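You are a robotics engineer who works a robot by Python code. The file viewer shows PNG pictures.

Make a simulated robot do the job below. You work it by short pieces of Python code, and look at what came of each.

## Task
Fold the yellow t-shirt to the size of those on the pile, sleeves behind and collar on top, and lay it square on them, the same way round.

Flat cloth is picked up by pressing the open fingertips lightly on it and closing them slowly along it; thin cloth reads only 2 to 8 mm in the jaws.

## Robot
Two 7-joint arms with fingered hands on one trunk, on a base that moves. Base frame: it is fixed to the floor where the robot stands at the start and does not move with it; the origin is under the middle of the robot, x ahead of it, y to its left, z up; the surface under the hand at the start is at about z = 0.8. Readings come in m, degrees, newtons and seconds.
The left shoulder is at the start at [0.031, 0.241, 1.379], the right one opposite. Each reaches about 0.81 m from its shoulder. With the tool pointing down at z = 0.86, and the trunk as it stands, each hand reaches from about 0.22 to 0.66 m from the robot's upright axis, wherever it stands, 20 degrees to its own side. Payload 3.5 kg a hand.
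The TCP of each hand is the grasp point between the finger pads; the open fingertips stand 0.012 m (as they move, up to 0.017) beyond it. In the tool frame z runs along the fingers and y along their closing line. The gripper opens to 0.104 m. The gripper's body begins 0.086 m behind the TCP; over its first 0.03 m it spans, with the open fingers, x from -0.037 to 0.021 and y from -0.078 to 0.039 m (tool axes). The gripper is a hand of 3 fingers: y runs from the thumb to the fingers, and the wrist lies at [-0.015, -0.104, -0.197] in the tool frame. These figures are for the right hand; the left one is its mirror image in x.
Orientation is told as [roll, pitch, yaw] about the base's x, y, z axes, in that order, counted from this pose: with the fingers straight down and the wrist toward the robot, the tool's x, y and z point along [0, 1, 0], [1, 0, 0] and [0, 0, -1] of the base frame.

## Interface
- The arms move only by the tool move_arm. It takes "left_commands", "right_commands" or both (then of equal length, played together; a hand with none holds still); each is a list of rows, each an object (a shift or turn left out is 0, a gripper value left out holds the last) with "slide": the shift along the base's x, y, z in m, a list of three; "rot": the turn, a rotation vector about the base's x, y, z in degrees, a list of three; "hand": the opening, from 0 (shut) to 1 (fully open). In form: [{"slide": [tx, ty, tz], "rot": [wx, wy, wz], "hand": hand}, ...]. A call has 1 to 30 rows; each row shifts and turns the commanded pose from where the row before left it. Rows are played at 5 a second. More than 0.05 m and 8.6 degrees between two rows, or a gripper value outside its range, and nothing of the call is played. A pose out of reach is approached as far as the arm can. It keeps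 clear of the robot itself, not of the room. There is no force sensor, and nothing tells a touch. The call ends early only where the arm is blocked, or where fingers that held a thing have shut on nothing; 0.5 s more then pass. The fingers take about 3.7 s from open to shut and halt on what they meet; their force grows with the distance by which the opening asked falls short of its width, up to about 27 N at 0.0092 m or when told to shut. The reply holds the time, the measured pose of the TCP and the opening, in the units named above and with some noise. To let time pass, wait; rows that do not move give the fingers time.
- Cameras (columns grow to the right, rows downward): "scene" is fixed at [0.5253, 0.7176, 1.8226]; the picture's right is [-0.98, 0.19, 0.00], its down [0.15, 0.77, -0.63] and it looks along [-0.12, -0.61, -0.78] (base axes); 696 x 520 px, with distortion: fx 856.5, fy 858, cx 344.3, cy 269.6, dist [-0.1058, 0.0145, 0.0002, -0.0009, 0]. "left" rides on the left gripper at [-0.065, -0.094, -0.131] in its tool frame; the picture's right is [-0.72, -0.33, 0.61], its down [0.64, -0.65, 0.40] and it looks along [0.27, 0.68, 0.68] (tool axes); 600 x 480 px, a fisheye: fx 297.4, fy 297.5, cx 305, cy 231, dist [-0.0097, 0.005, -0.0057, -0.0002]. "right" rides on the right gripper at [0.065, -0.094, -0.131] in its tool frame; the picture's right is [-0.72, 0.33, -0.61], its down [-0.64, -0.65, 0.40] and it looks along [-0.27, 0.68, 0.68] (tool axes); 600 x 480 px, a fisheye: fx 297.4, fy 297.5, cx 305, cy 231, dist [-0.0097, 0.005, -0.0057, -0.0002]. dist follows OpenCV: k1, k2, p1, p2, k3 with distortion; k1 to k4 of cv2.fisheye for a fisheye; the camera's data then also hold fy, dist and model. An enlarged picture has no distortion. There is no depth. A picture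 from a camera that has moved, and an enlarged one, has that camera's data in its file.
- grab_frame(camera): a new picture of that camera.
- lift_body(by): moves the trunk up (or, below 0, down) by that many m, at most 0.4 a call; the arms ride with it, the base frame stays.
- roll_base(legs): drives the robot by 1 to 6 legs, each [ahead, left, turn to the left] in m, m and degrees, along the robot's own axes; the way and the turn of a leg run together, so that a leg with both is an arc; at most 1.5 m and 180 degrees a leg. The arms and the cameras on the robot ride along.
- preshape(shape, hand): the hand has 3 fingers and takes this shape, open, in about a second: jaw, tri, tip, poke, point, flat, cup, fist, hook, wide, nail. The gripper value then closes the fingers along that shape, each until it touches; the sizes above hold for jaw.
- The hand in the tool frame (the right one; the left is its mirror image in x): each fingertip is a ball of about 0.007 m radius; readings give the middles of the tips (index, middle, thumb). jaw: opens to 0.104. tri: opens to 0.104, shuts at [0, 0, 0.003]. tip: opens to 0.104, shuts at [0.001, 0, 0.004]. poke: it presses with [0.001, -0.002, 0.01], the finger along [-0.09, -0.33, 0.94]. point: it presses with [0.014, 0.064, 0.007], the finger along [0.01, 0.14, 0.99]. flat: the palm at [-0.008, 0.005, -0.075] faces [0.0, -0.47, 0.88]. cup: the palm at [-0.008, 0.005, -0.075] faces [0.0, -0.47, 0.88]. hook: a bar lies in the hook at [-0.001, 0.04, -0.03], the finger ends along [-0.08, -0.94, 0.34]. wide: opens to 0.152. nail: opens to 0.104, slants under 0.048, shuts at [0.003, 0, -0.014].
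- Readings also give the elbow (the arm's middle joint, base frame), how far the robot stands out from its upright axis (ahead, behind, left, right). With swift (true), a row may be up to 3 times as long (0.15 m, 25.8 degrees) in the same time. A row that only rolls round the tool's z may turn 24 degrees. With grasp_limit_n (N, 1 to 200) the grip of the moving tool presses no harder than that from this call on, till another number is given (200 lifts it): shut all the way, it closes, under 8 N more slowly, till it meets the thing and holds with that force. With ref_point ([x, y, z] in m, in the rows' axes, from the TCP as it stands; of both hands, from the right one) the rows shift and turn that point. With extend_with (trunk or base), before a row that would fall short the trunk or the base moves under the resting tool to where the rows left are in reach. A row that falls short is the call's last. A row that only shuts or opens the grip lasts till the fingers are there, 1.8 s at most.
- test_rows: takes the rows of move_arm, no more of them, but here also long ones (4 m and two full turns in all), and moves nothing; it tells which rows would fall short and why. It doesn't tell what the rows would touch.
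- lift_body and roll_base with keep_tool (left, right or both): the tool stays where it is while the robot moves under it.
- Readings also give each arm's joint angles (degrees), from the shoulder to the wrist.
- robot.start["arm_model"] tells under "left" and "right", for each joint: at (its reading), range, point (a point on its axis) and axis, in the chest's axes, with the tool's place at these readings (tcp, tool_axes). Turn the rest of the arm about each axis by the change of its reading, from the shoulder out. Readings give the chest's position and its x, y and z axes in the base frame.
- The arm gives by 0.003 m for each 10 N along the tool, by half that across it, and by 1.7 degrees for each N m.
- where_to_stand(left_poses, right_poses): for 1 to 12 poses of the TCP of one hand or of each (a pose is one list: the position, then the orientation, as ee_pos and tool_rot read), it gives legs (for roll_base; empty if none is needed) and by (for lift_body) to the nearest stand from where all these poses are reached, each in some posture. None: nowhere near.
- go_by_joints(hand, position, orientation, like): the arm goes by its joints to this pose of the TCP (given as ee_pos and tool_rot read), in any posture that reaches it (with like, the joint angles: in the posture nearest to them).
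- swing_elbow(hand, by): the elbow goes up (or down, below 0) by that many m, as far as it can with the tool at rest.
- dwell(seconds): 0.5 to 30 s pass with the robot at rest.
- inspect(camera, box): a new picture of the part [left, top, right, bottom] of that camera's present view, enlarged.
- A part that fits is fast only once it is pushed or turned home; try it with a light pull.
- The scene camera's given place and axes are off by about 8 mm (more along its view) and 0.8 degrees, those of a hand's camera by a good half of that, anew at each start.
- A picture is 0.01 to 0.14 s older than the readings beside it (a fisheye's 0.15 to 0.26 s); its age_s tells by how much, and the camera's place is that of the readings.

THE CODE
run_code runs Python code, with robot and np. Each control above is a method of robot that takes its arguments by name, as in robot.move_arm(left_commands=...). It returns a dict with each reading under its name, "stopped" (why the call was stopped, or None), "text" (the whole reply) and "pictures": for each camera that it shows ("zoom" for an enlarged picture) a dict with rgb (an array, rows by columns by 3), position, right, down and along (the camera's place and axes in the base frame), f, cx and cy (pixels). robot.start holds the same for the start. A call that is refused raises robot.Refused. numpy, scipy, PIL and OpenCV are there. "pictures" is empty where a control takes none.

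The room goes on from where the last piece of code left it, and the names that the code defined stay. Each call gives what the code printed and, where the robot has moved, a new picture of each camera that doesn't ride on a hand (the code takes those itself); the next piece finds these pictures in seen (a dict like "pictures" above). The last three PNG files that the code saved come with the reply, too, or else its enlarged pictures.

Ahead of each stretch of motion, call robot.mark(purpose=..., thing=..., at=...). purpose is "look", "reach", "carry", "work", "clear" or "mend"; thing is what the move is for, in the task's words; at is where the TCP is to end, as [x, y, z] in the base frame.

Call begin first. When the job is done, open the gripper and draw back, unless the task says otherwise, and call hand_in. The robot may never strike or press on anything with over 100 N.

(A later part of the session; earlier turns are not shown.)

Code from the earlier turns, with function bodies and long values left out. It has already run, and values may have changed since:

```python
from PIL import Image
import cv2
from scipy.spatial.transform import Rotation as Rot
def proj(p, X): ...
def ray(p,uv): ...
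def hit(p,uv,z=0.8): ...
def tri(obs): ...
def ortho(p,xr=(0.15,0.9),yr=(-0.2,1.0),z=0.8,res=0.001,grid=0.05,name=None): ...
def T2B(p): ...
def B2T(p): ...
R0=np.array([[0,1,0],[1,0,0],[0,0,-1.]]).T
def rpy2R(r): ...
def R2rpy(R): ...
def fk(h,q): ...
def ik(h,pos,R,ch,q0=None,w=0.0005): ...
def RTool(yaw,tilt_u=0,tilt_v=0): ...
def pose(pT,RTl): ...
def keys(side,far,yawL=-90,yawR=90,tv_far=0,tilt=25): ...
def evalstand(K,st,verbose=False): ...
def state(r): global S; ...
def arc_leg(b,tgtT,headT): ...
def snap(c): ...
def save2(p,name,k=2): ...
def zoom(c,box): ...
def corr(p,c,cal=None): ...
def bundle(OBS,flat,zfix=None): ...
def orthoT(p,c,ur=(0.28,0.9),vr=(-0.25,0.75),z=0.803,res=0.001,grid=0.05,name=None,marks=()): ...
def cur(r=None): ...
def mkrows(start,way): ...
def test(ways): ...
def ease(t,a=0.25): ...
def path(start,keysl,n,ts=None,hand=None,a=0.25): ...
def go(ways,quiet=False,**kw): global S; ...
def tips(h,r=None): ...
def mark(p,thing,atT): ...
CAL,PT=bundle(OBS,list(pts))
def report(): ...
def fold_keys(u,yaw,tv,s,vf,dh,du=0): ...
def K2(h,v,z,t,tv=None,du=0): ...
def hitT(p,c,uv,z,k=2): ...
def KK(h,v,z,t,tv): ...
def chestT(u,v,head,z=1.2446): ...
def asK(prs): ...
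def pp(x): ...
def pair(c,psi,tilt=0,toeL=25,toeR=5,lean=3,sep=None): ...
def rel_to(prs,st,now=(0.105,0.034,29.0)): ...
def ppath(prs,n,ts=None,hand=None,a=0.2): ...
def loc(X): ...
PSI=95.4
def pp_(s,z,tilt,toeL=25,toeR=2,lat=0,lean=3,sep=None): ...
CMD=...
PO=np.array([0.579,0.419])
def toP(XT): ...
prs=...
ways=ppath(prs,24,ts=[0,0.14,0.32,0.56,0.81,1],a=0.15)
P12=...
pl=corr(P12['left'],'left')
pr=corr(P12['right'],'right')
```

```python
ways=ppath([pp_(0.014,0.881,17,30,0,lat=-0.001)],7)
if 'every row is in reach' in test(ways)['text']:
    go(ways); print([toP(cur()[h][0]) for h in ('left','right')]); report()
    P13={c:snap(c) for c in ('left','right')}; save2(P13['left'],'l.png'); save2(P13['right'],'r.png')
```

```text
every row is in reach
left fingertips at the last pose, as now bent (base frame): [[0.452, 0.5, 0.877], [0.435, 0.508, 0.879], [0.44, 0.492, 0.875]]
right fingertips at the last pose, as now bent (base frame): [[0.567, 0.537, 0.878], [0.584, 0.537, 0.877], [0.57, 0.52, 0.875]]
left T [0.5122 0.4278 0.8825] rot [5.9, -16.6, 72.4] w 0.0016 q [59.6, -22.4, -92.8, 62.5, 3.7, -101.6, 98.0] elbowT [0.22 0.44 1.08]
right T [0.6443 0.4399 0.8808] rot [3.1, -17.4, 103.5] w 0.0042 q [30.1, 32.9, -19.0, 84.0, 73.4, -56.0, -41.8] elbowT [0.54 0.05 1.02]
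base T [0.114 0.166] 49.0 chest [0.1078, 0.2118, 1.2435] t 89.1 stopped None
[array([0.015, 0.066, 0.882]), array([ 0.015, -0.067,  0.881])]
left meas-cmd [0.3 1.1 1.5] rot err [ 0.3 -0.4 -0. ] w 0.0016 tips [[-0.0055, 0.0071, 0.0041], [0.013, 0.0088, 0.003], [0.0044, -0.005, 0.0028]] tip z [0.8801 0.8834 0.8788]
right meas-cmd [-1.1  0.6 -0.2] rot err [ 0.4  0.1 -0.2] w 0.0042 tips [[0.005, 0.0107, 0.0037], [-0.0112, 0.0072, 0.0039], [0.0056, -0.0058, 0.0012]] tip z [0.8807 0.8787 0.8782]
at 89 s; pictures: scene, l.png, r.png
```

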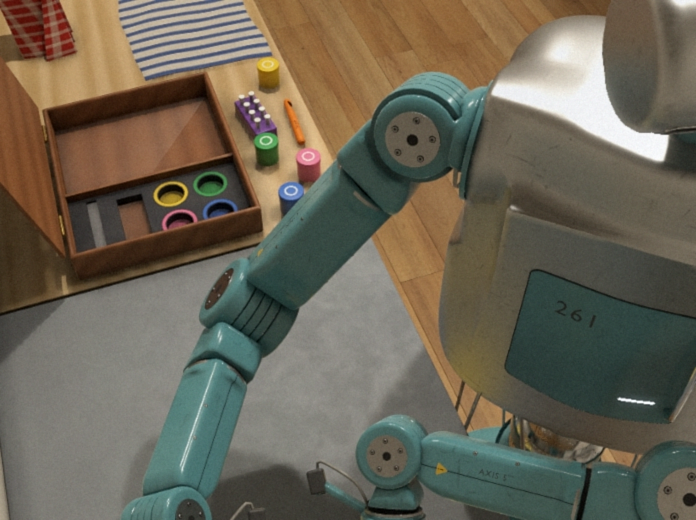

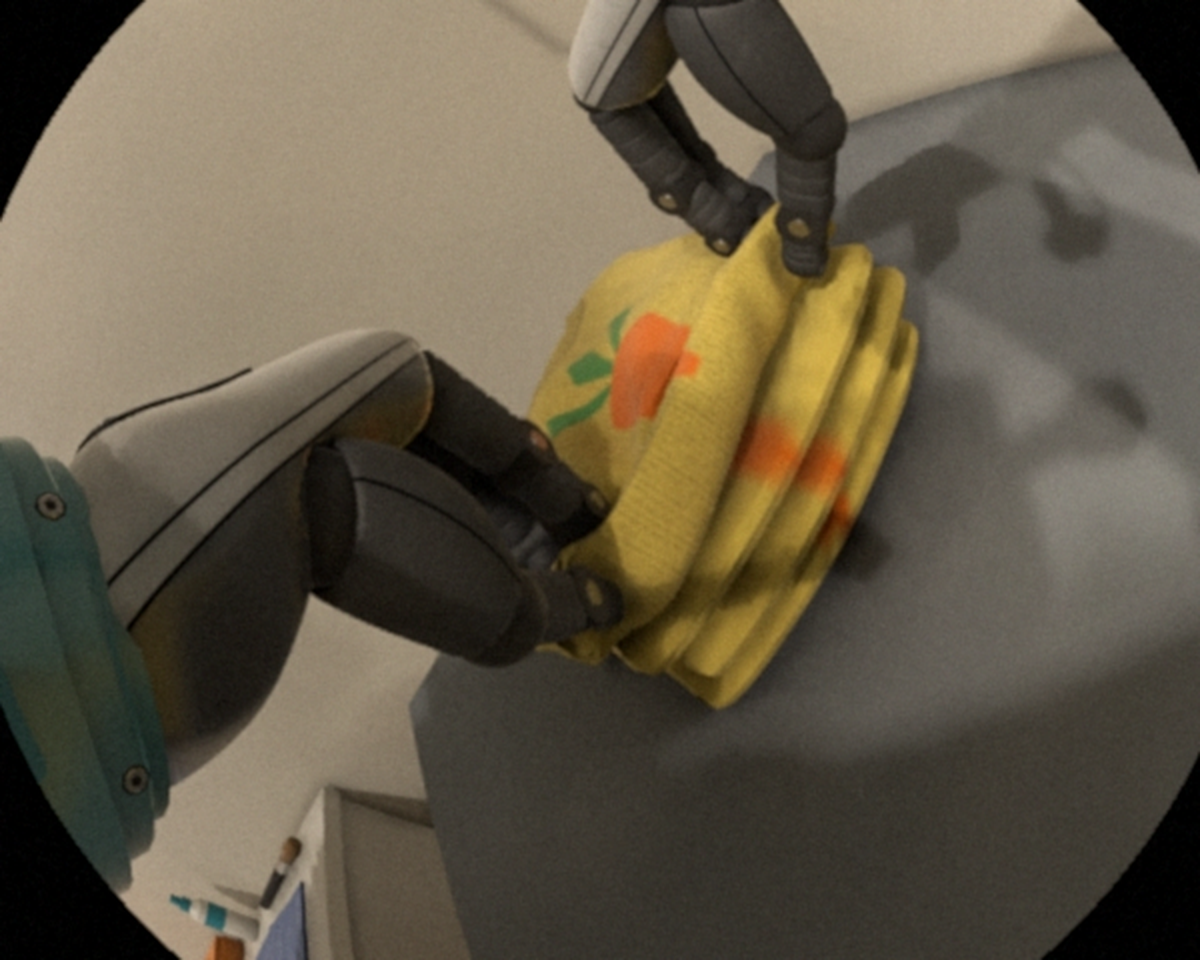

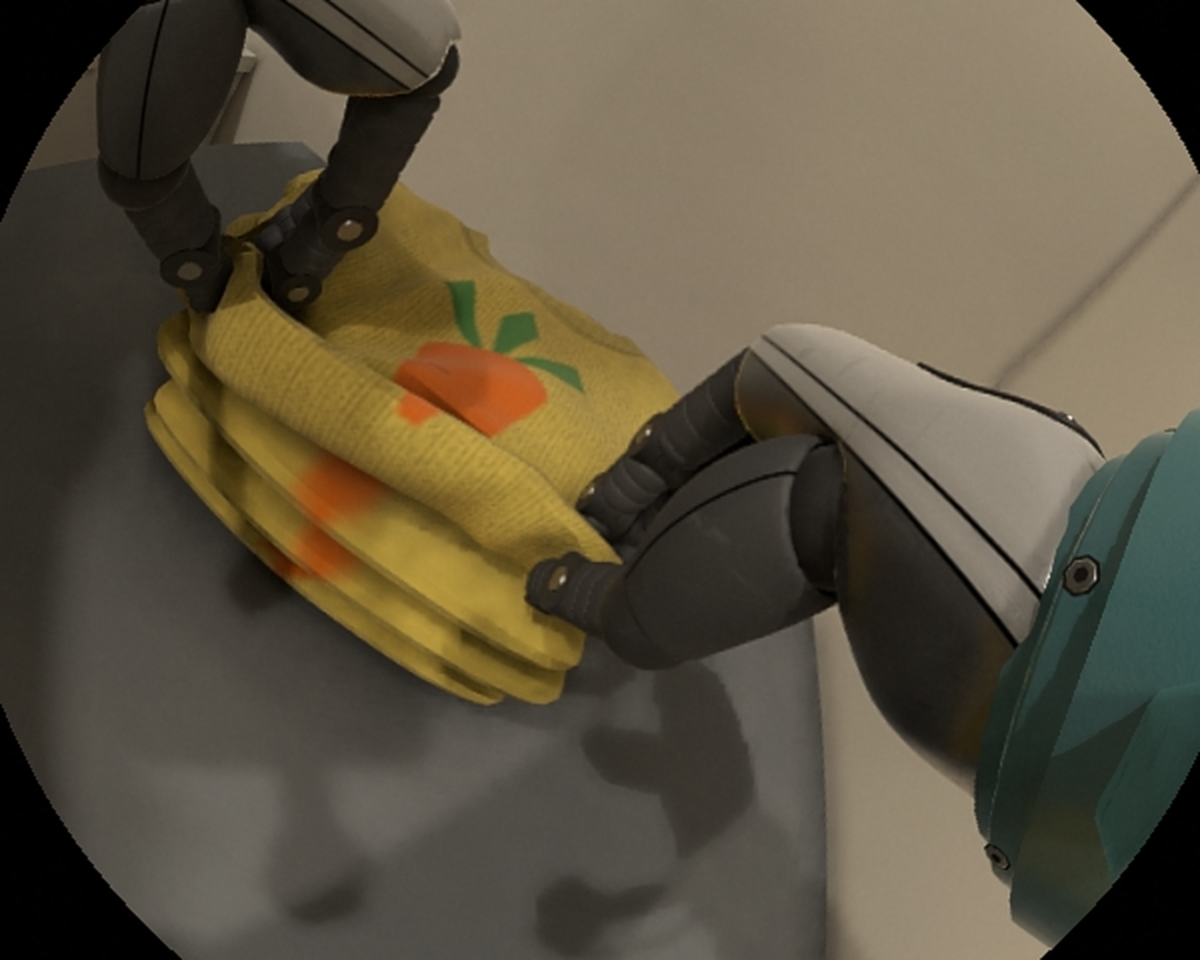

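```python
pl=corr(P13['left'],'left'); pr=corr(P13['right'],'right')
for nm,a,b in (('pA',(657,673),(160,335)),('pB',(866,247),(582,660)),('leaf mid',(568,372),(532,313)),('leaf near',(548,421),(474,281)),('leaf far',(629,308),(583,393)),('carrot tip',(694,371),(410,422)),('pA3',(720,708),(147,408))):
    X,e=tri([(pl,np.array(a)/2),(pr,np.array(b)/2)]); print(nm,toP(B2T(X)),np.round(e,3))
save2(zoom('left',[240,90,480,370]),'a.png'); save2(zoom('right',[60,70,350,360]),'b.png')
```

```text
pA [0.011 0.086 0.85 ] [0.001 0.001]
pB [ 0.019 -0.093  0.847] [0.001 0.001]
leaf mid [ 0.13  -0.005  0.887] [0. 0.]
leaf near [0.116 0.022 0.887] [0. 0.]
leaf far [ 0.11  -0.043  0.884] [0.001 0.001]
carrot tip [ 0.016 -0.001  0.888] [0.001 0.001]
pA3 [0.019 0.09  0.807] [0.001 0.001]
at 89 s; pictures: a.png, b.png
```

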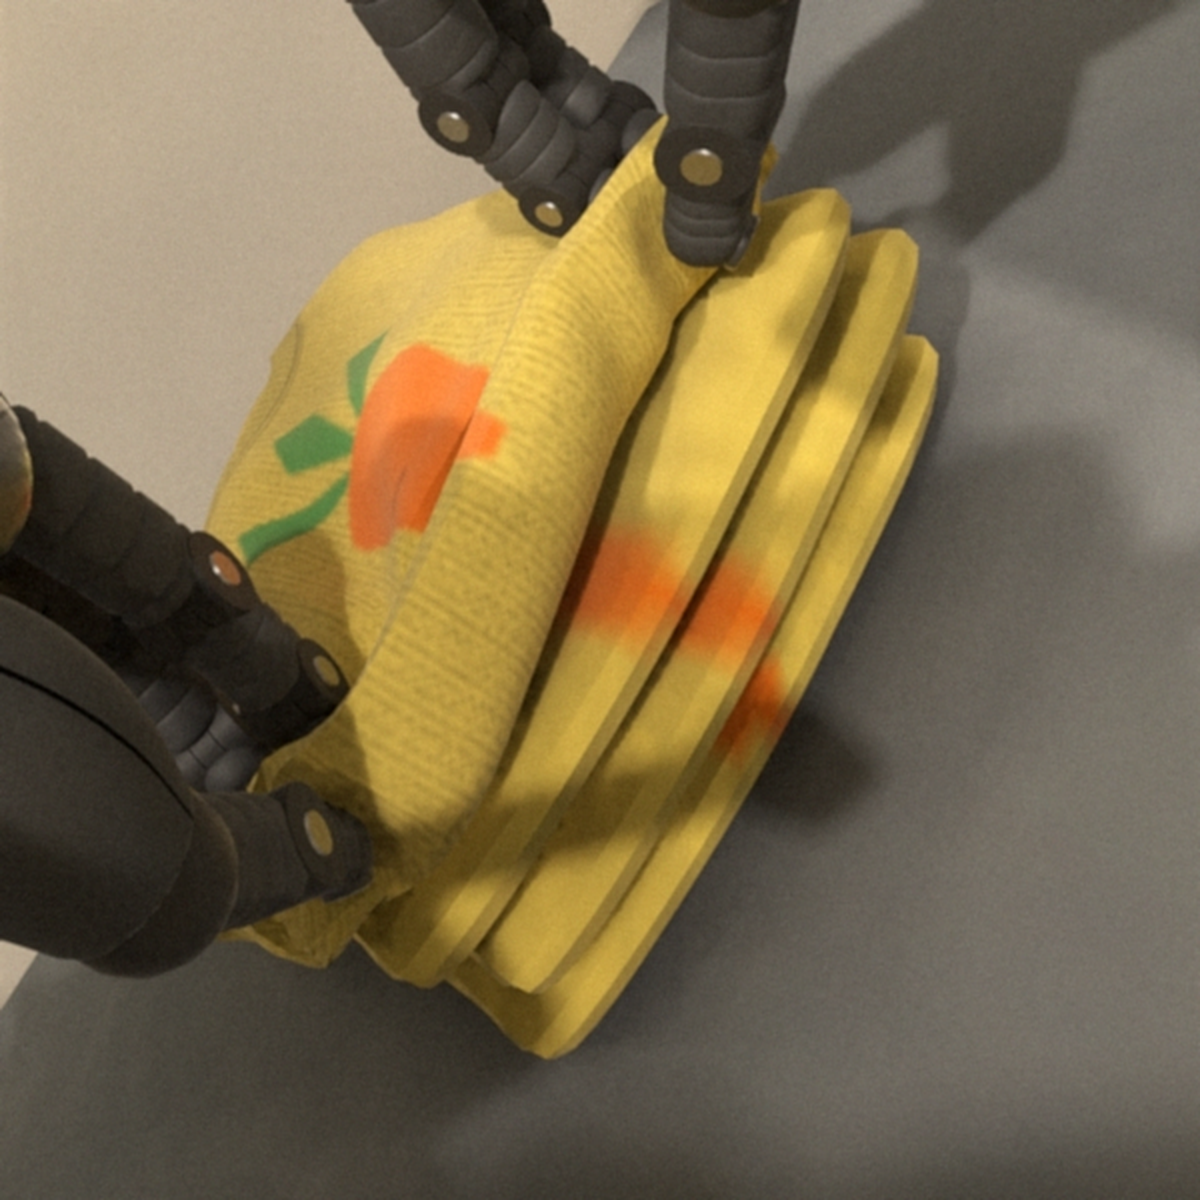

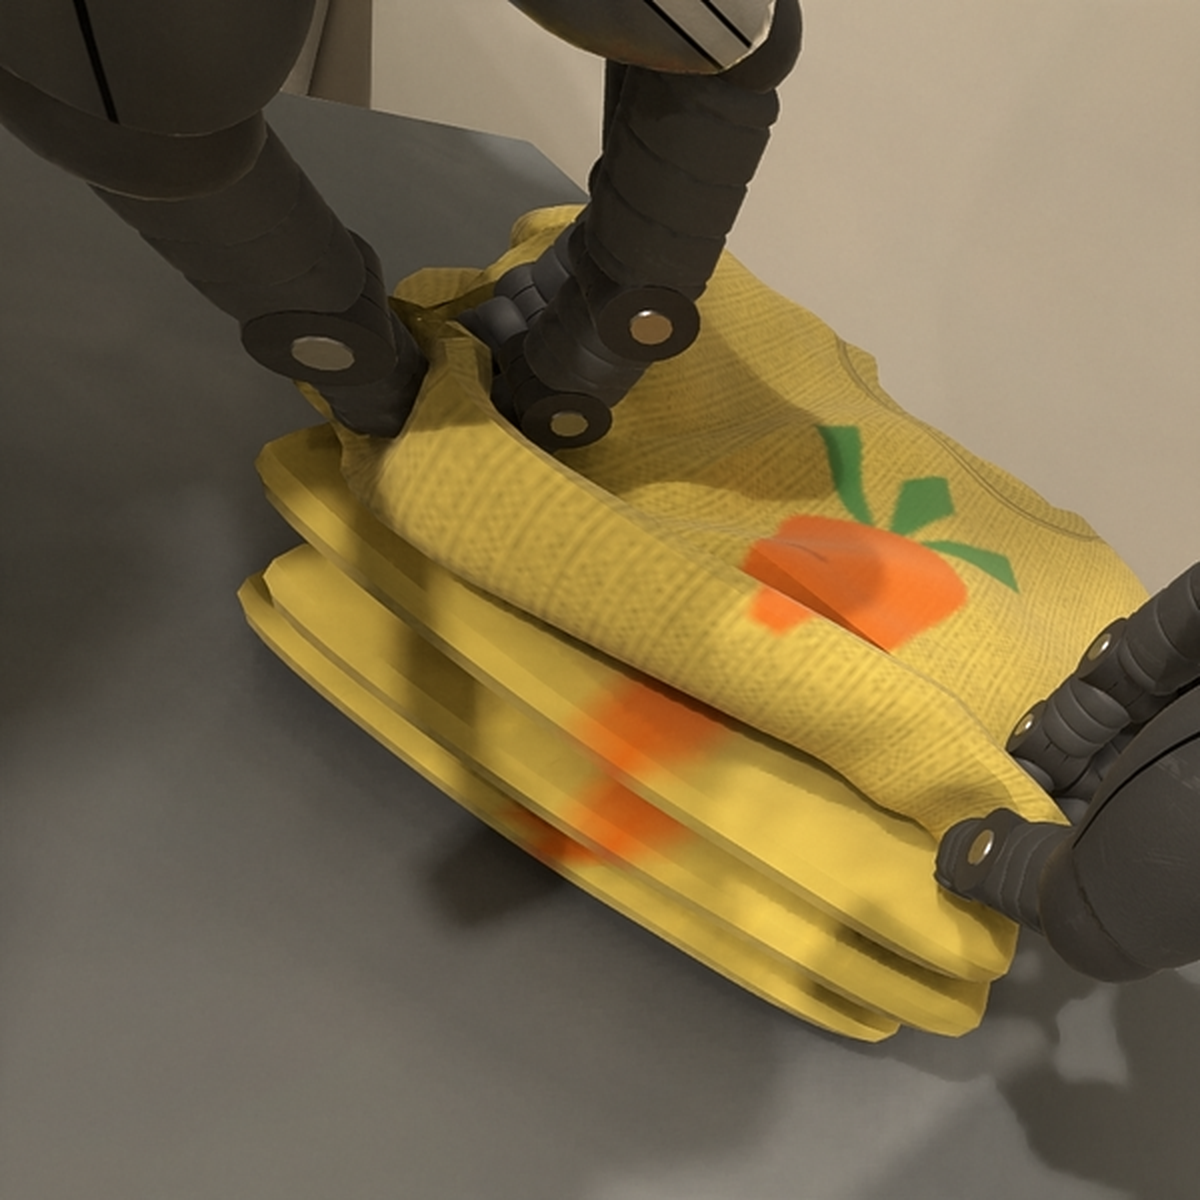

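```python
rel3=[(0.002,0.002,15,0.1),(0.006,0.003,13,0.18),(0.011,0.004,11,0.25),(0.017,0.006,8,0.3),(0.023,0.009,5,0.35),(0.028,0.016,3,0.4),(0.031,0.03,1,0.44)]
ways={h:[] for h in ('left','right')}
for d,dz,t,hd in rel3:
    p=pp_(0.014-d,0.881+dz,t,30,0,lat=-0.001)
    for h in ways: ways[h].append((p[h][0],p[h][1],hd))
e1=pp_(-0.02,0.95,0,32,0,sep=0.145); e2=pp_(-0.01,1.01,0,36,0,sep=0.17)
for h in ways: ways[h]+=path(ways[h][-1],[e1[h],e2[h]],7,hand=[0.5,0.56,0.62,0.68,0.74,0.8,0.8],a=0.2)
if 'every row is in reach' in test(ways)['text']:
    mark('clear','yellow t-shirt',e2['right'][0])
    go(ways)
    P14={c:snap(c) for c in ('left','right')}; save2(P14['left'],'l.png'); save2(P14['right'],'r.png')
```

```text
every row is in reach
left fingertips at the last pose, as now bent (base frame): [[0.441, 0.472, 1.004], [0.424, 0.481, 1.004], [0.427, 0.464, 1.005]]
right fingertips at the last pose, as now bent (base frame): [[0.59, 0.517, 1.003], [0.606, 0.517, 1.004], [0.593, 0.5, 1.005]]
left T [0.4953 0.4012 1.0074] rot [-2.2, -2.0, 67.9] w 0.0848 q [86.4, -12.5, -89.7, 89.0, 43.1, -103.7, 107.3] elbowT [0.23 0.52 1.19]
right T [0.6641 0.4163 1.0073] rot [3.3, -0.1, 103.7] w 0.0845 q [51.7, 37.8, -24.7, 89.2, 68.4, -84.7, -20.5] elbowT [0.59 0.08 1.09]
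base T [0.114 0.166] 49.0 chest [0.1089, 0.2118, 1.2429] t 92.5 stopped None
at 93 s; pictures: scene, l.png, r.png
```

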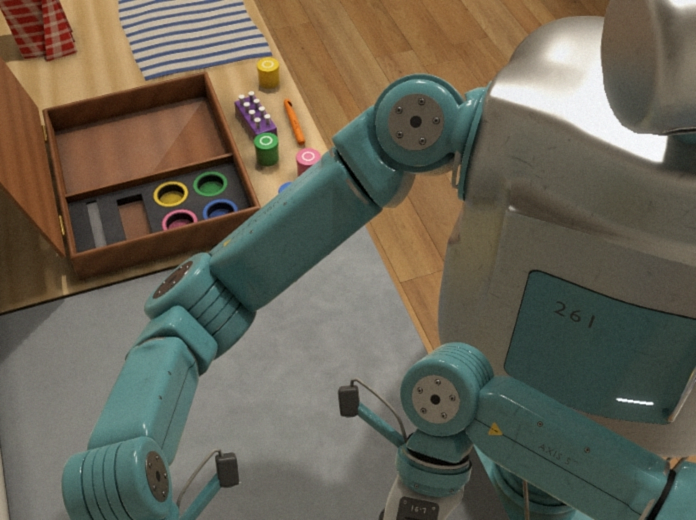

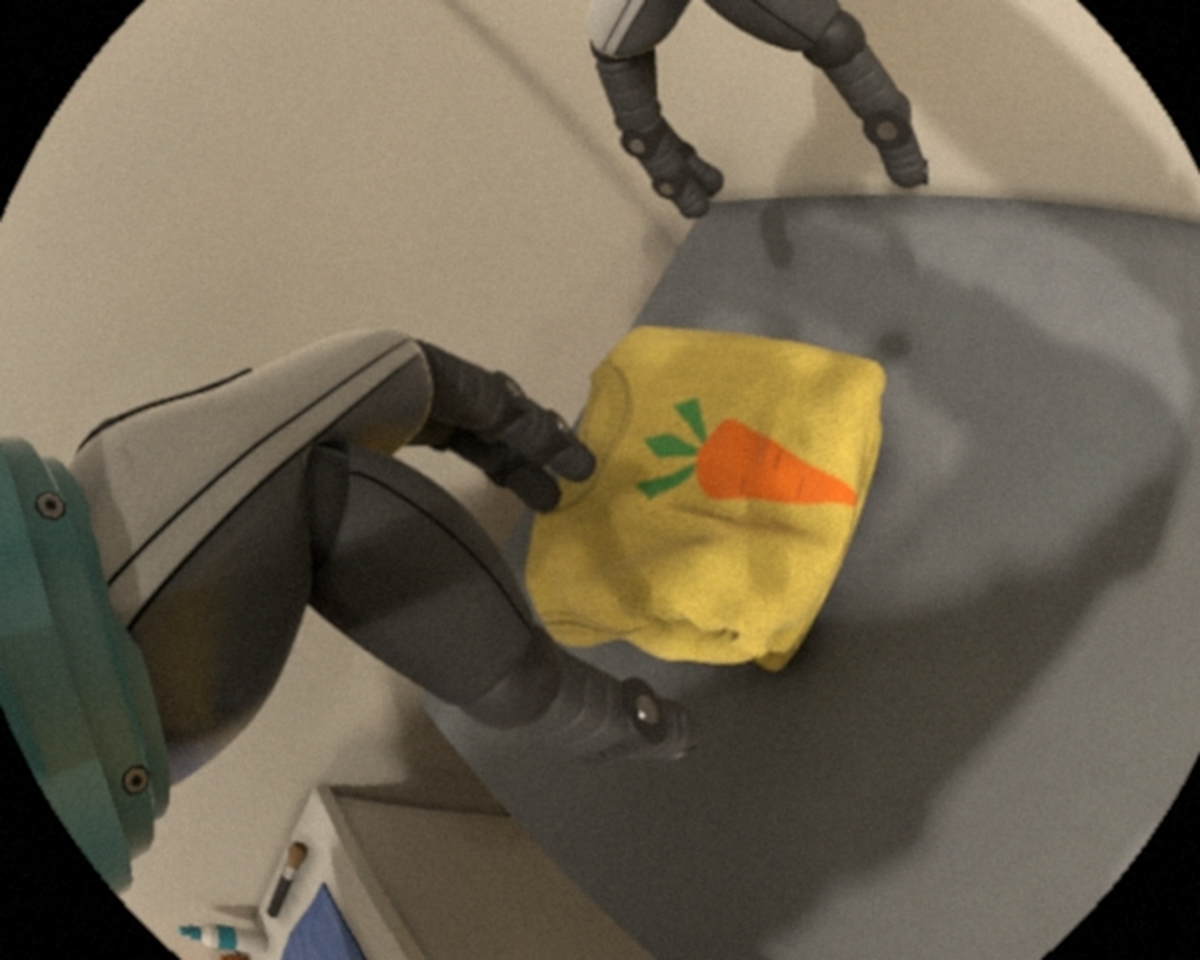

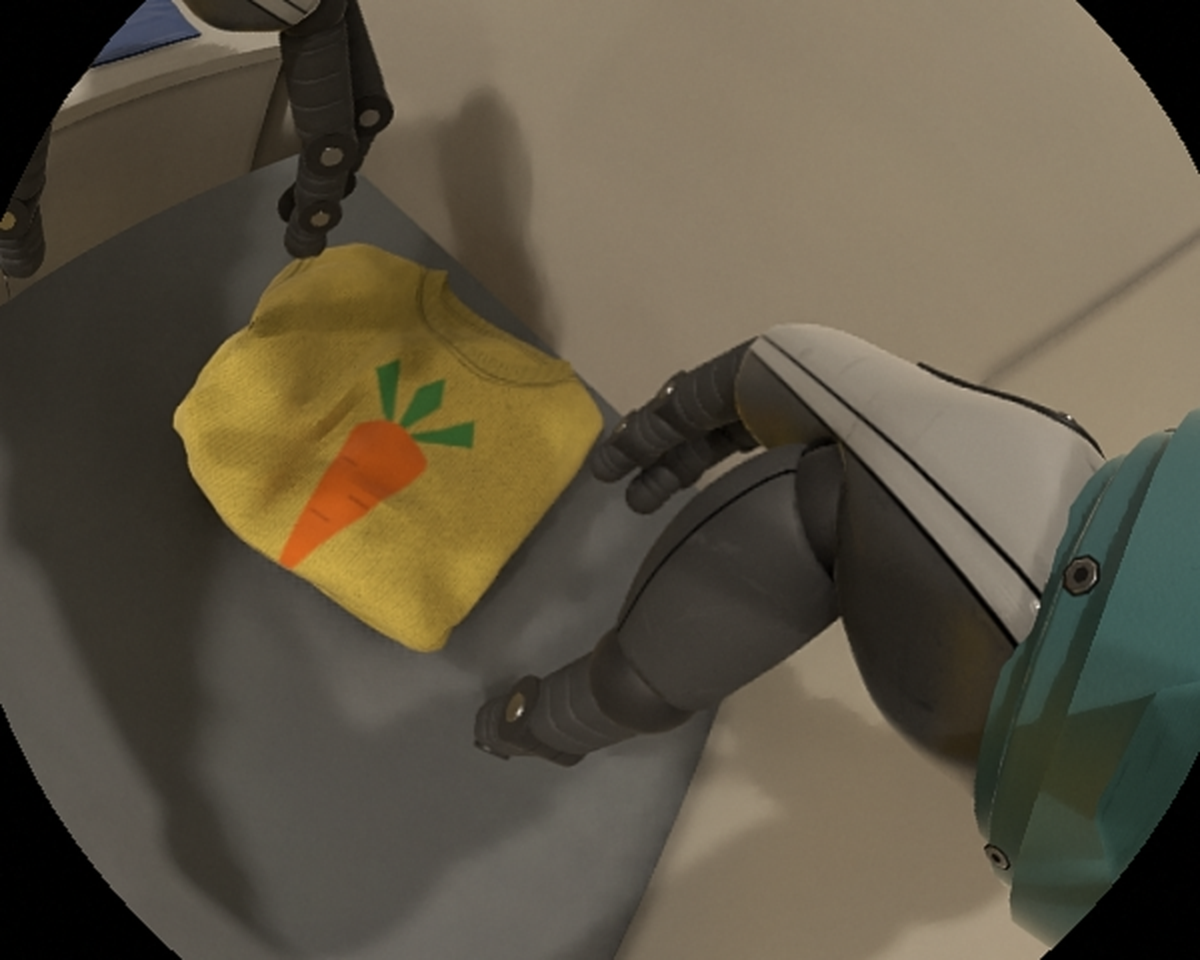

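```python
ZL=zoom('left',[245,150,460,350]); ZR=zoom('right',[75,110,315,340]); save2(ZL,'a.png'); save2(ZR,'b.png')
outl=[PT[n] for n in ('pA','pB','pC','pE','pF','pD')]
ims=[]
for p,c in ((ZL,'left'),(ZR,'right')):
    im=orthoT(p,c,(0.41,0.73),(0.37,0.69),0.877,0.0005,0.02)
    cv2.polylines(im,[np.array([[(0.69-q[1])/0.0005,(0.73-q[0])/0.0005] for q in outl]).astype(np.int32)],True,(255,0,255),1,cv2.LINE_AA); ims.append(im)
Image.fromarray(np.hstack(ims)).save('c.png')
```

```text
at 93 s; pictures: a.png, b.png, c.png
```

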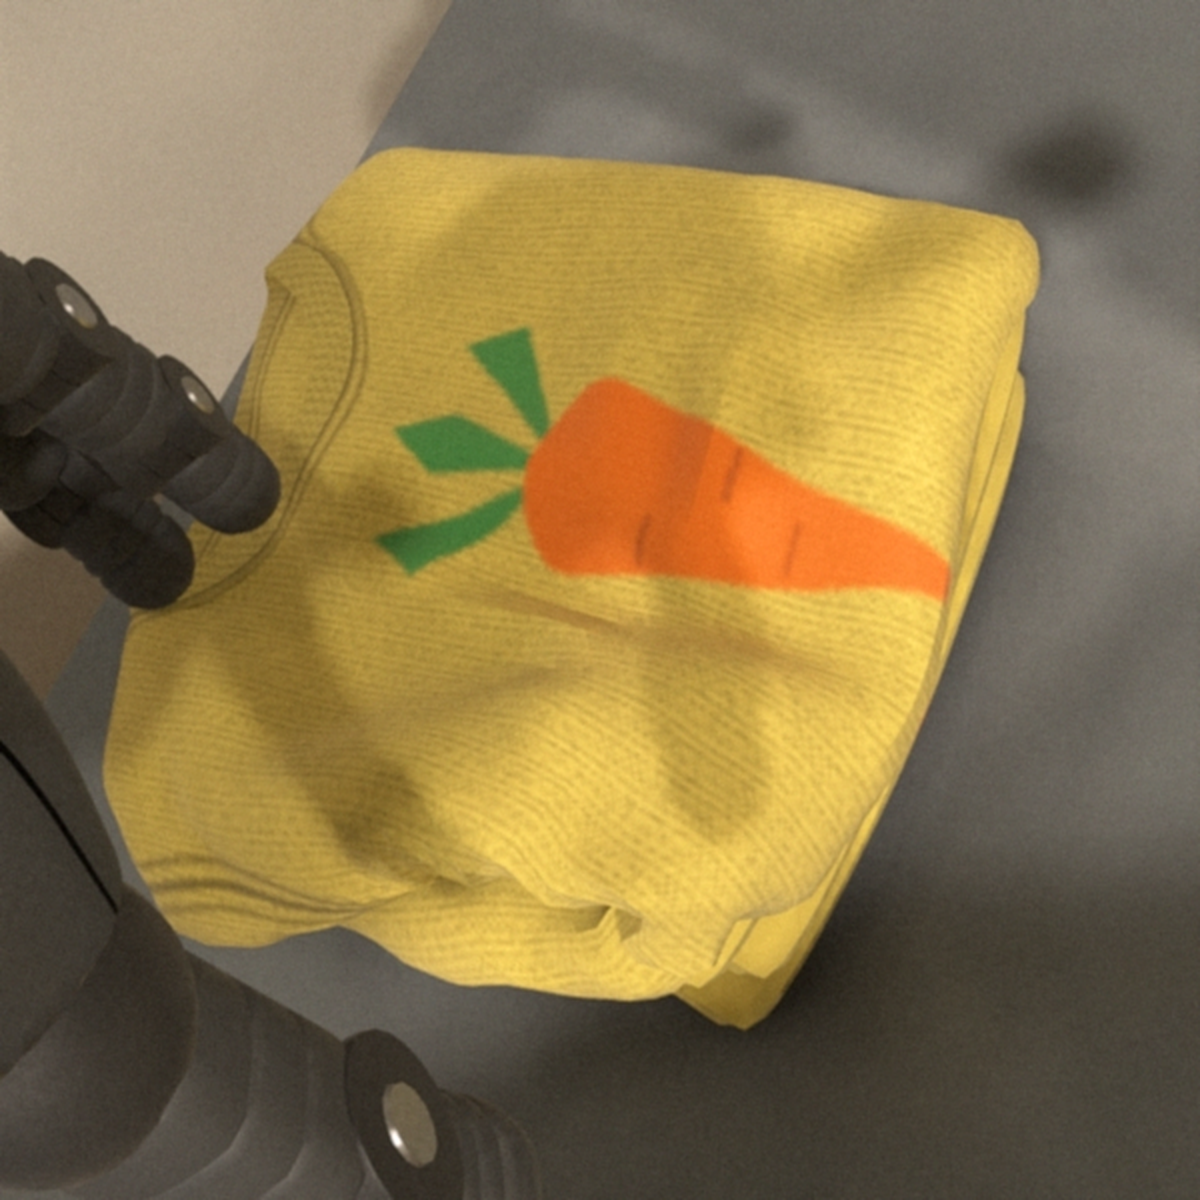

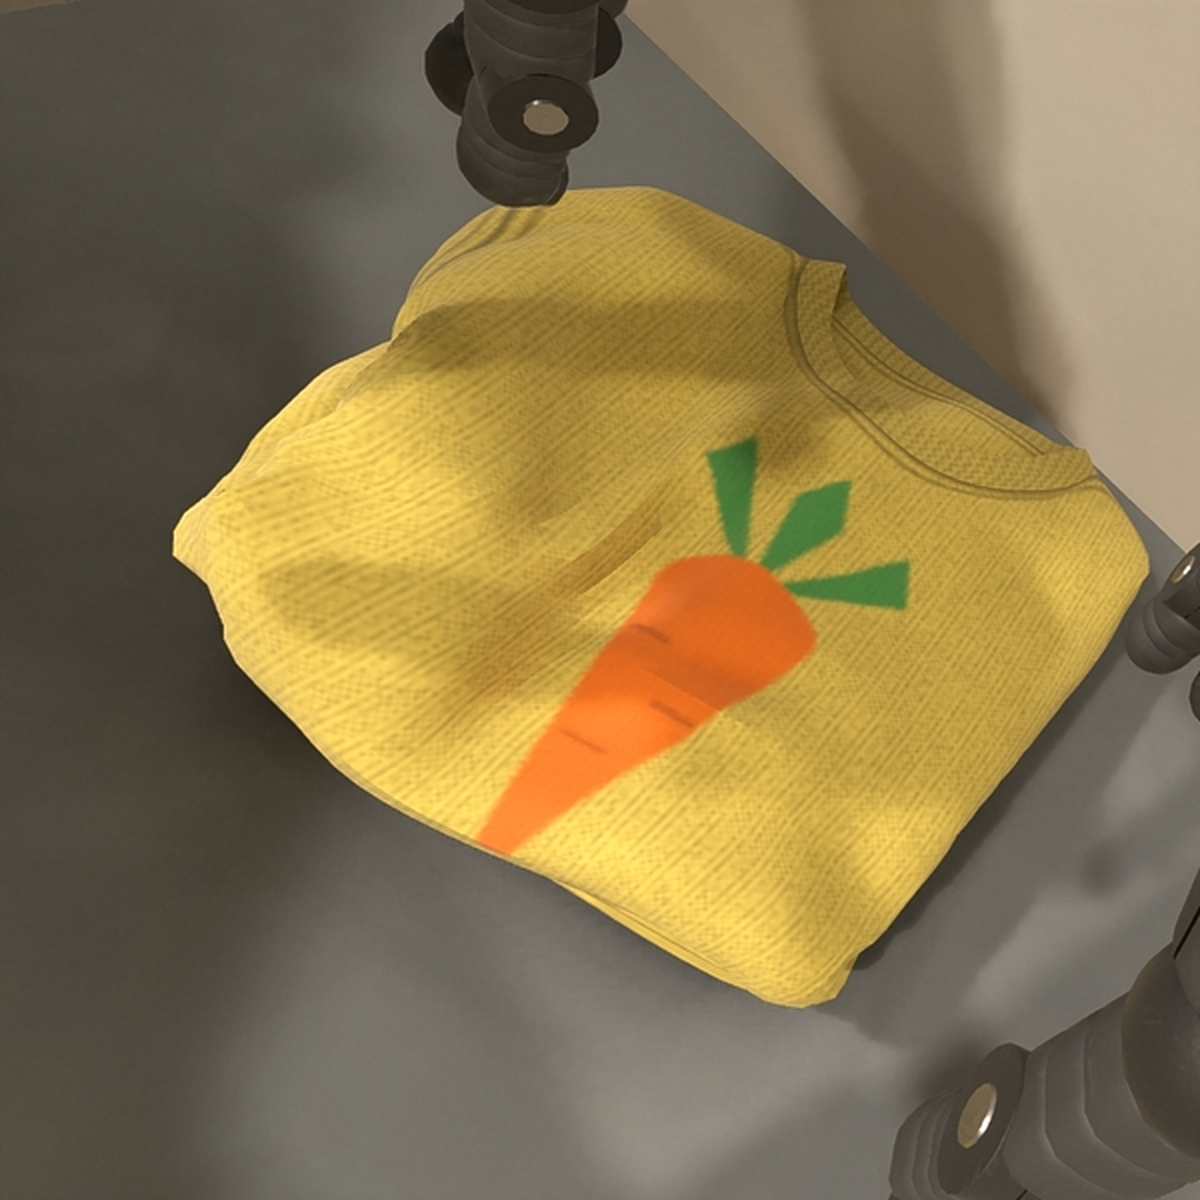

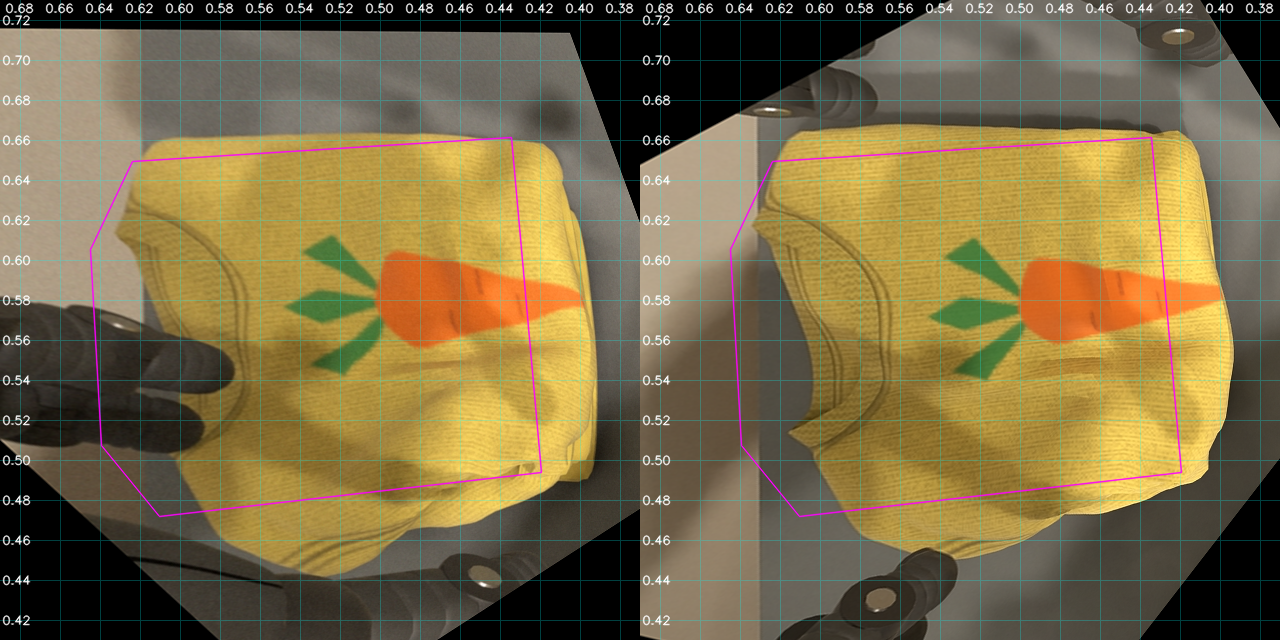

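```python
from scipy.ndimage import uniform_filter,gaussian_filter,median_filter
def sweep(A,B,ur=(0.41,0.71),vr=(0.37,0.67),res=0.0005,zs=np.arange(0.80,0.915,0.001),win=21):
    best=None;sc=[]
    def g(p,c,z):
        im=orthoT(p,c,ur,vr,z,res,0).astype(np.float32); y=np.log(im[...,0]+im[...,1]+10)
        return gaussian_filter(y,1.0)-gaussian_filter(y,5)
    for z in zs:
        a=g(*A,z);b=g(*B,z)
        sc.append(uniform_filter(a*b,win)/np.sqrt(uniform_filter(a*a,win)*uniform_filter(b*b,win)+1e-12))
    sc=gaussian_filter(np.array(sc),(0.7,2,2)); k=sc.argmax(0)
    return median_filter(zs[k],9),sc.max(0)
H,Q=sweep((ZL,'left'),(ZR,'right'))
def showH(H,Q,name,ur=(0.41,0.71),vr=(0.37,0.67),res=0.0005,thr=0.35):
    im=cv2.applyColorMap(np.clip((H-0.84)/0.07*255,0,255).astype(np.uint8),cv2.COLORMAP_TURBO)[...,::-1].copy(); im[Q<thr]=40
    cv2.polylines(im,[np.array([[(vr[1]-q[1])/res,(ur[1]-q[0])/res] for q in outl]).astype(np.int32)],True,(255,255,255),1,cv2.LINE_AA)
    im=cv2.resize(im,None,fx=2,fy=2)
    for u in np.arange(0.44,0.69,0.02):
        for v in np.arange(0.40,0.66,0.02):
            r=int((ur[1]-u)/res);c=int((vr[1]-v)/res)
            if Q[r,c]>thr: cv2.putText(im,f'{H[r,c]*1000-800:.0f}',(2*c-10,2*r+4),0,0.45,(0,0,0),1,cv2.LINE_AA)
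        cv2.putText(im,f'{u:.2f}',(0,2*int((ur[1]-u)/res)+4),0,0.45,(255,255,255),1,cv2.LINE_AA)
    for v in np.arange(0.40,0.66,0.02): cv2.putText(im,f'{v:.2f}',(2*int((vr[1]-v)/res)-15,14),0,0.45,(255,255,255),1,cv2.LINE_AA)
    Image.fromarray(im).save(name)
showH(H,Q,'h.png')
pl=corr(ZL,'left'); pr=corr(ZR,'right')
for nm,a,b in (('collar far',(266,272),(1087,450)),('collar base near',(131,610),(800,258)),('shoulder near',(105,780),(650,187)),('leaf mid',(395,430),(850,481)),('seam',(345,920),(392,340)),('fold near corner',(700,987),(175,545)),('far fold corner',(1035,240),(820,1003)),('far shoulder',(385,150),(1147,570))):
    X,e=tri([(pl,np.array(a)/2),(pr,np.array(b)/2)]); print(nm,toP(B2T(X)),B2T(X).round(3),np.round(e,3))
```

```text
collar far [ 0.226 -0.061  0.863] [0.618 0.65  0.863] [0. 0.]
collar base near [0.195 0.058 0.874] [0.503 0.607 0.874] [0.001 0.001]
shoulder near [0.176 0.103 0.871] [0.46  0.584 0.871] [0. 0.]
leaf mid [ 0.119 -0.006  0.886] [0.574 0.538 0.886] [0. 0.]
seam [0.077 0.105 0.87 ] [0.468 0.486 0.87 ] [0.004 0.004]
fold near corner [-0.002  0.086  0.874] [0.493 0.409 0.874] [0. 0.]
far fold corner [-0.002 -0.088  0.856] [0.667 0.425 0.856] [0.001 0.001]
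far shoulder [ 0.193 -0.105  0.867] [0.665 0.621 0.867] [0.001 0.001]
at 93 s; pictures: h.png
```

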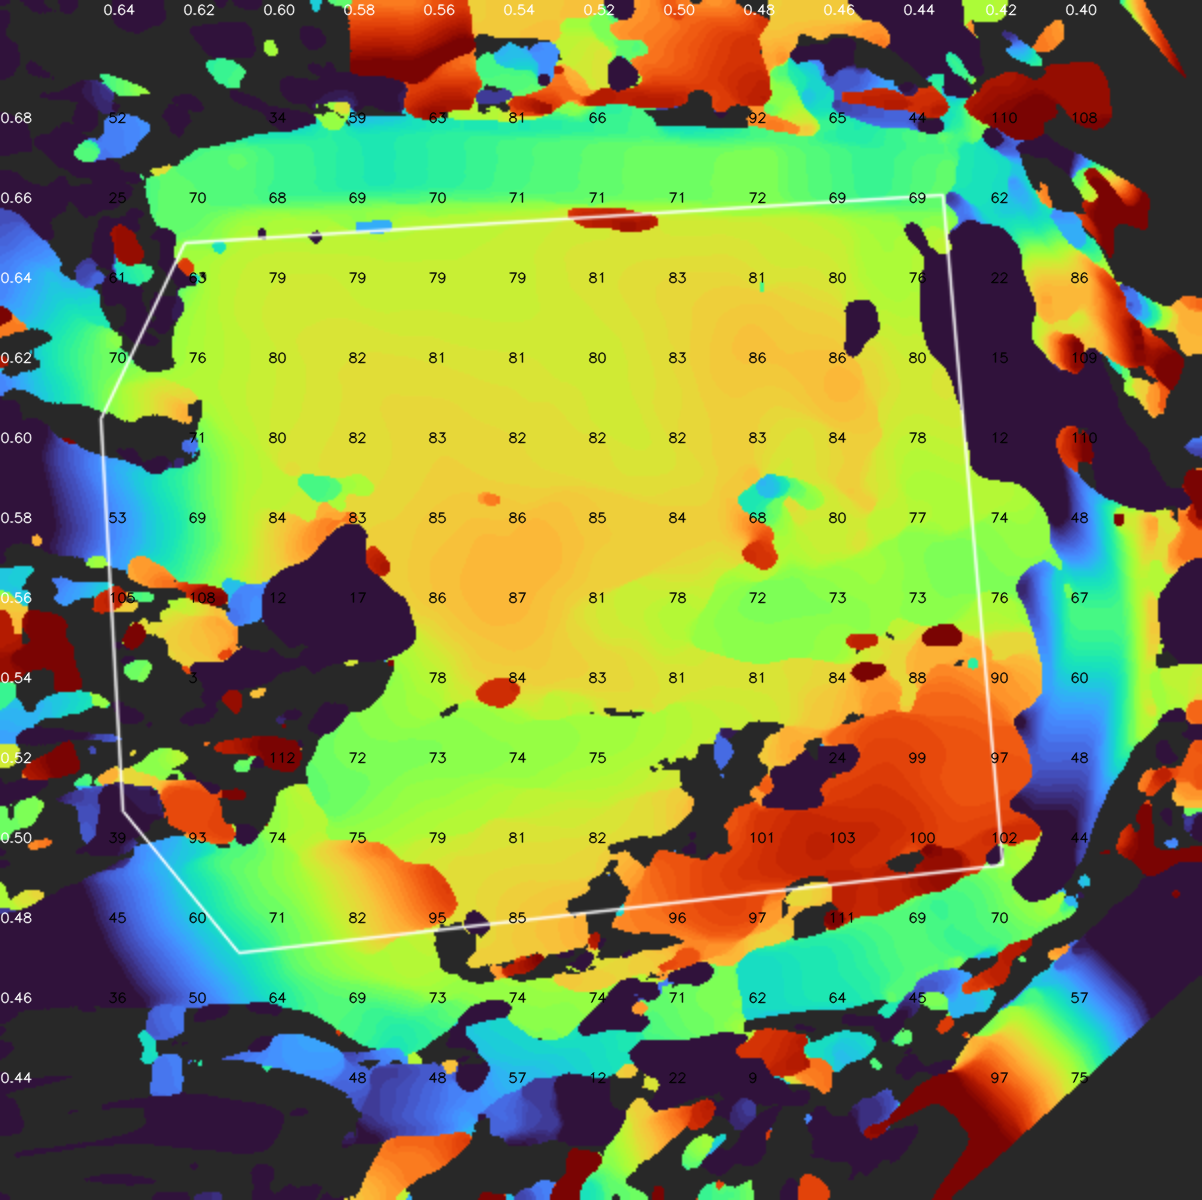

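```python
X,e=tri([(corr(P13['left'],'left'),np.array((333,786))/2),(corr(P13['right'],'right'),np.array((257,55))/2),(corr(P14['left'],'left'),np.array((326,786))/2),(corr(P12['left'],'left'),np.array((372,812))/2)]); print('top corner',B2T(X).round(3),np.round(e,3)); zc=X[2]
for nm,a,b,c in (('bottle tip',(203,920),(172,899),(181,931)),('brush',(330,868),(292,840),(300,845))):
    X,e=tri([(corr(P12['left'],'left'),np.array(a)/2),(corr(P13['left'],'left'),np.array(b)/2),(corr(P14['left'],'left'),np.array(c)/2)]); print(nm,B2T(X).round(3),np.round(e,3))
print('bottle base',hitT(P14['left'],'left',(266,942),zc).round(3),'front edge',hitT(P14['right'],'right',(60,112),zc).round(3))
save2(zoom('left',[70,370,260,480]),'a.png')
def pusher(s,lat,z,tilt=15,yaw=0):
    # left hand, open: the middle between index and middle fingertip goes to (s,lat,z) of the pile frame
    R=Rot.from_euler('z',PSI-90+yaw,degrees=True).as_matrix()@Rot.from_euler('y',-tilt,degrees=True).as_matrix()@R0
    a=np.array([np.cos(np.radians(PSI)),np.sin(np.radians(PSI))]); l=np.array([-a[1],a[0]])
    return (np.r_[PO+s*a+lat*l,z]-R@np.array([0.002,0.0587,0.0037]),R)
ch=chestT(0.114,0.166,49,1.243); q=S['left_joint angles']
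for k in (pusher(0.135,0.165,0.872),pusher(0.135,0.07,0.872),pusher(0.135,0.165,0.872,0),pusher(0.135,0.165,0.872,10,25)):
    q2,e,a,pts_=ik('left',k[0],k[1],ch,q); print(k[0].round(3),q2.round(0),round(e,4),'elbow',pts_[3].round(2),'wrist',pts_[5].round(2))
```

```text
top corner [0.112 0.797 0.797] [0.005 0.008 0.002 0.003]
bottle tip [-0.193  0.784  0.91 ] [0.    0.001 0.001]
brush [0.033 0.769 0.811] [0.001 0.001 0.   ]
bottle base [-0.173  0.769  0.797] front edge [0.091 0.512 0.797]
[0.345 0.53  0.86 ] [ 46.  44. -77. 116.  17. -41.  42.] 0.0 elbow [-0.07  0.61  1.07] wrist [0.19 0.53 1.02]
[0.439 0.539 0.86 ] [ 52.  28. -75.  98.  25. -41.  35.] 0.0 elbow [0.01 0.6  1.05] wrist [0.29 0.54 1.02]
[0.344 0.53  0.876] [ 60.  39. -82. 114.  38. -57.  37.] 0.0 elbow [-0.02  0.63  1.1 ] wrist [0.24 0.54 1.07]
[0.353 0.507 0.865] [ 55.  33. -90. 120.   4. -74.  77.] 0.0 elbow [-0.    0.61  1.07] wrist [0.23 0.45 1.04]
at 93 s; pictures: a.png
```

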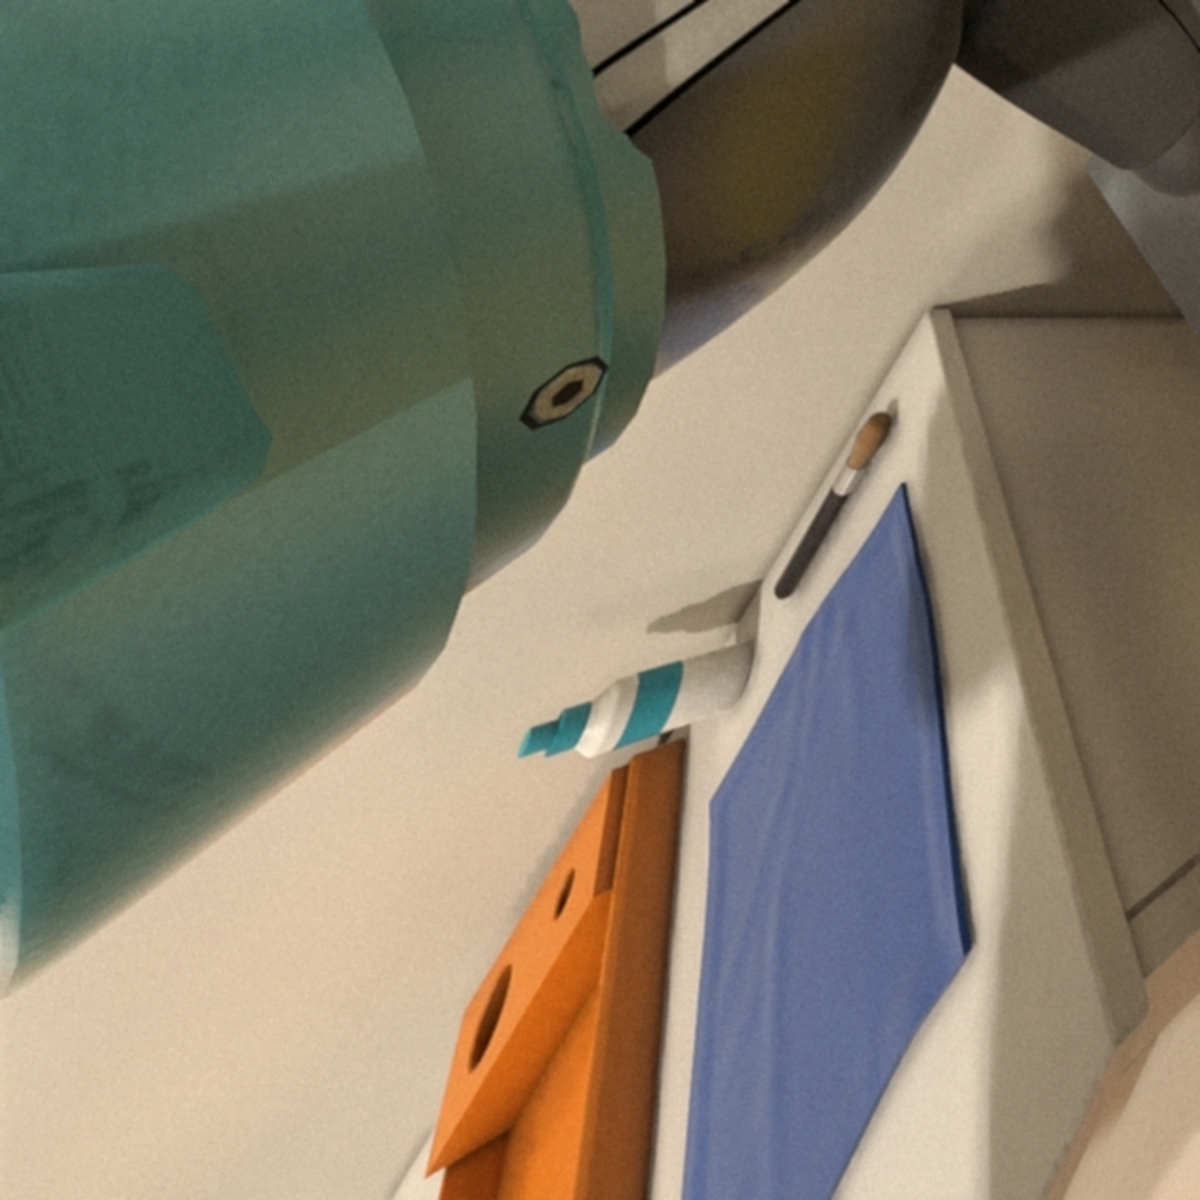

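```python
def stopper(s,lat,z,tilt=8,yaw=-8):
    R=Rot.from_euler('z',PSI+yaw,degrees=True).as_matrix()@Rot.from_euler('y',-tilt,degrees=True).as_matrix()@R0
    a=np.array([np.cos(np.radians(PSI)),np.sin(np.radians(PSI))]); l=np.array([-a[1],a[0]])
    return (np.r_[PO+s*a+lat*l,z]-R@np.array([0.003,0,0.004]),R)
L0=pusher(0.135,0.16,0.872); Rr0=stopper(0.145,-0.128,0.866)
ways={'left':path(CMD['left'],[([0.385,0.475,0.955],RTool(28,0,-6)),L0],15,hand=1.0),
      'right':path(CMD['right'],[stopper(0.10,-0.125,0.95,4,-4),Rr0],15,hand=0.36)}
full={'left':ways['left']+[pusher(0.135,0.06,0.872)+(None,)],'right':ways['right']+[stopper(0.145,-0.098,0.866)+(None,)]}
if 'every row is in reach' in test(full)['text']:
    mark('mend','yellow t-shirt',L0[0])
    go(ways)
    print([toP(t) for t in tips('left')],[toP(t) for t in tips('right')])
    P15={c:snap(c) for c in ('left','right')}; save2(P15['left'],'l.png'); save2(P15['right'],'r.png')
```

```text
every row is in reach
left fingertips at the last pose, as now bent (base frame): [[0.414, 0.604, 0.866], [0.41, 0.62, 0.866], [0.321, 0.587, 0.842]]
right fingertips at the last pose, as now bent (base frame): [[0.566, 0.708, 0.87], [0.583, 0.71, 0.87], [0.581, 0.613, 0.857]]
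left T [0.3493 0.53   0.8581] rot [0.1, -15.1, 14.0] w 0.0982 q [74.8, 42.1, -111.8, 116.4, 0.4, -37.8, 78.9] elbowT [-0.02  0.65  1.14]
right T [0.6958 0.574  0.867 ] rot [-0.1, -7.9, 95.9] w 0.0365 q [63.0, 9.9, -29.4, 31.3, 60.1, -48.6, -45.6] elbowT [0.54 0.23 1.1 ]
base T [0.114 0.166] 49.0 chest [0.1088, 0.2119, 1.2429] t 96.1 stopped None
[array([0.127, 0.165, 0.868]), array([0.144, 0.16 , 0.869]), array([0.131, 0.276, 0.841])] [array([ 0.169, -0.128,  0.867]), array([ 0.168, -0.146,  0.867]), array([ 0.118, -0.127,  0.861])]
at 96 s; pictures: scene, l.png, r.png
```

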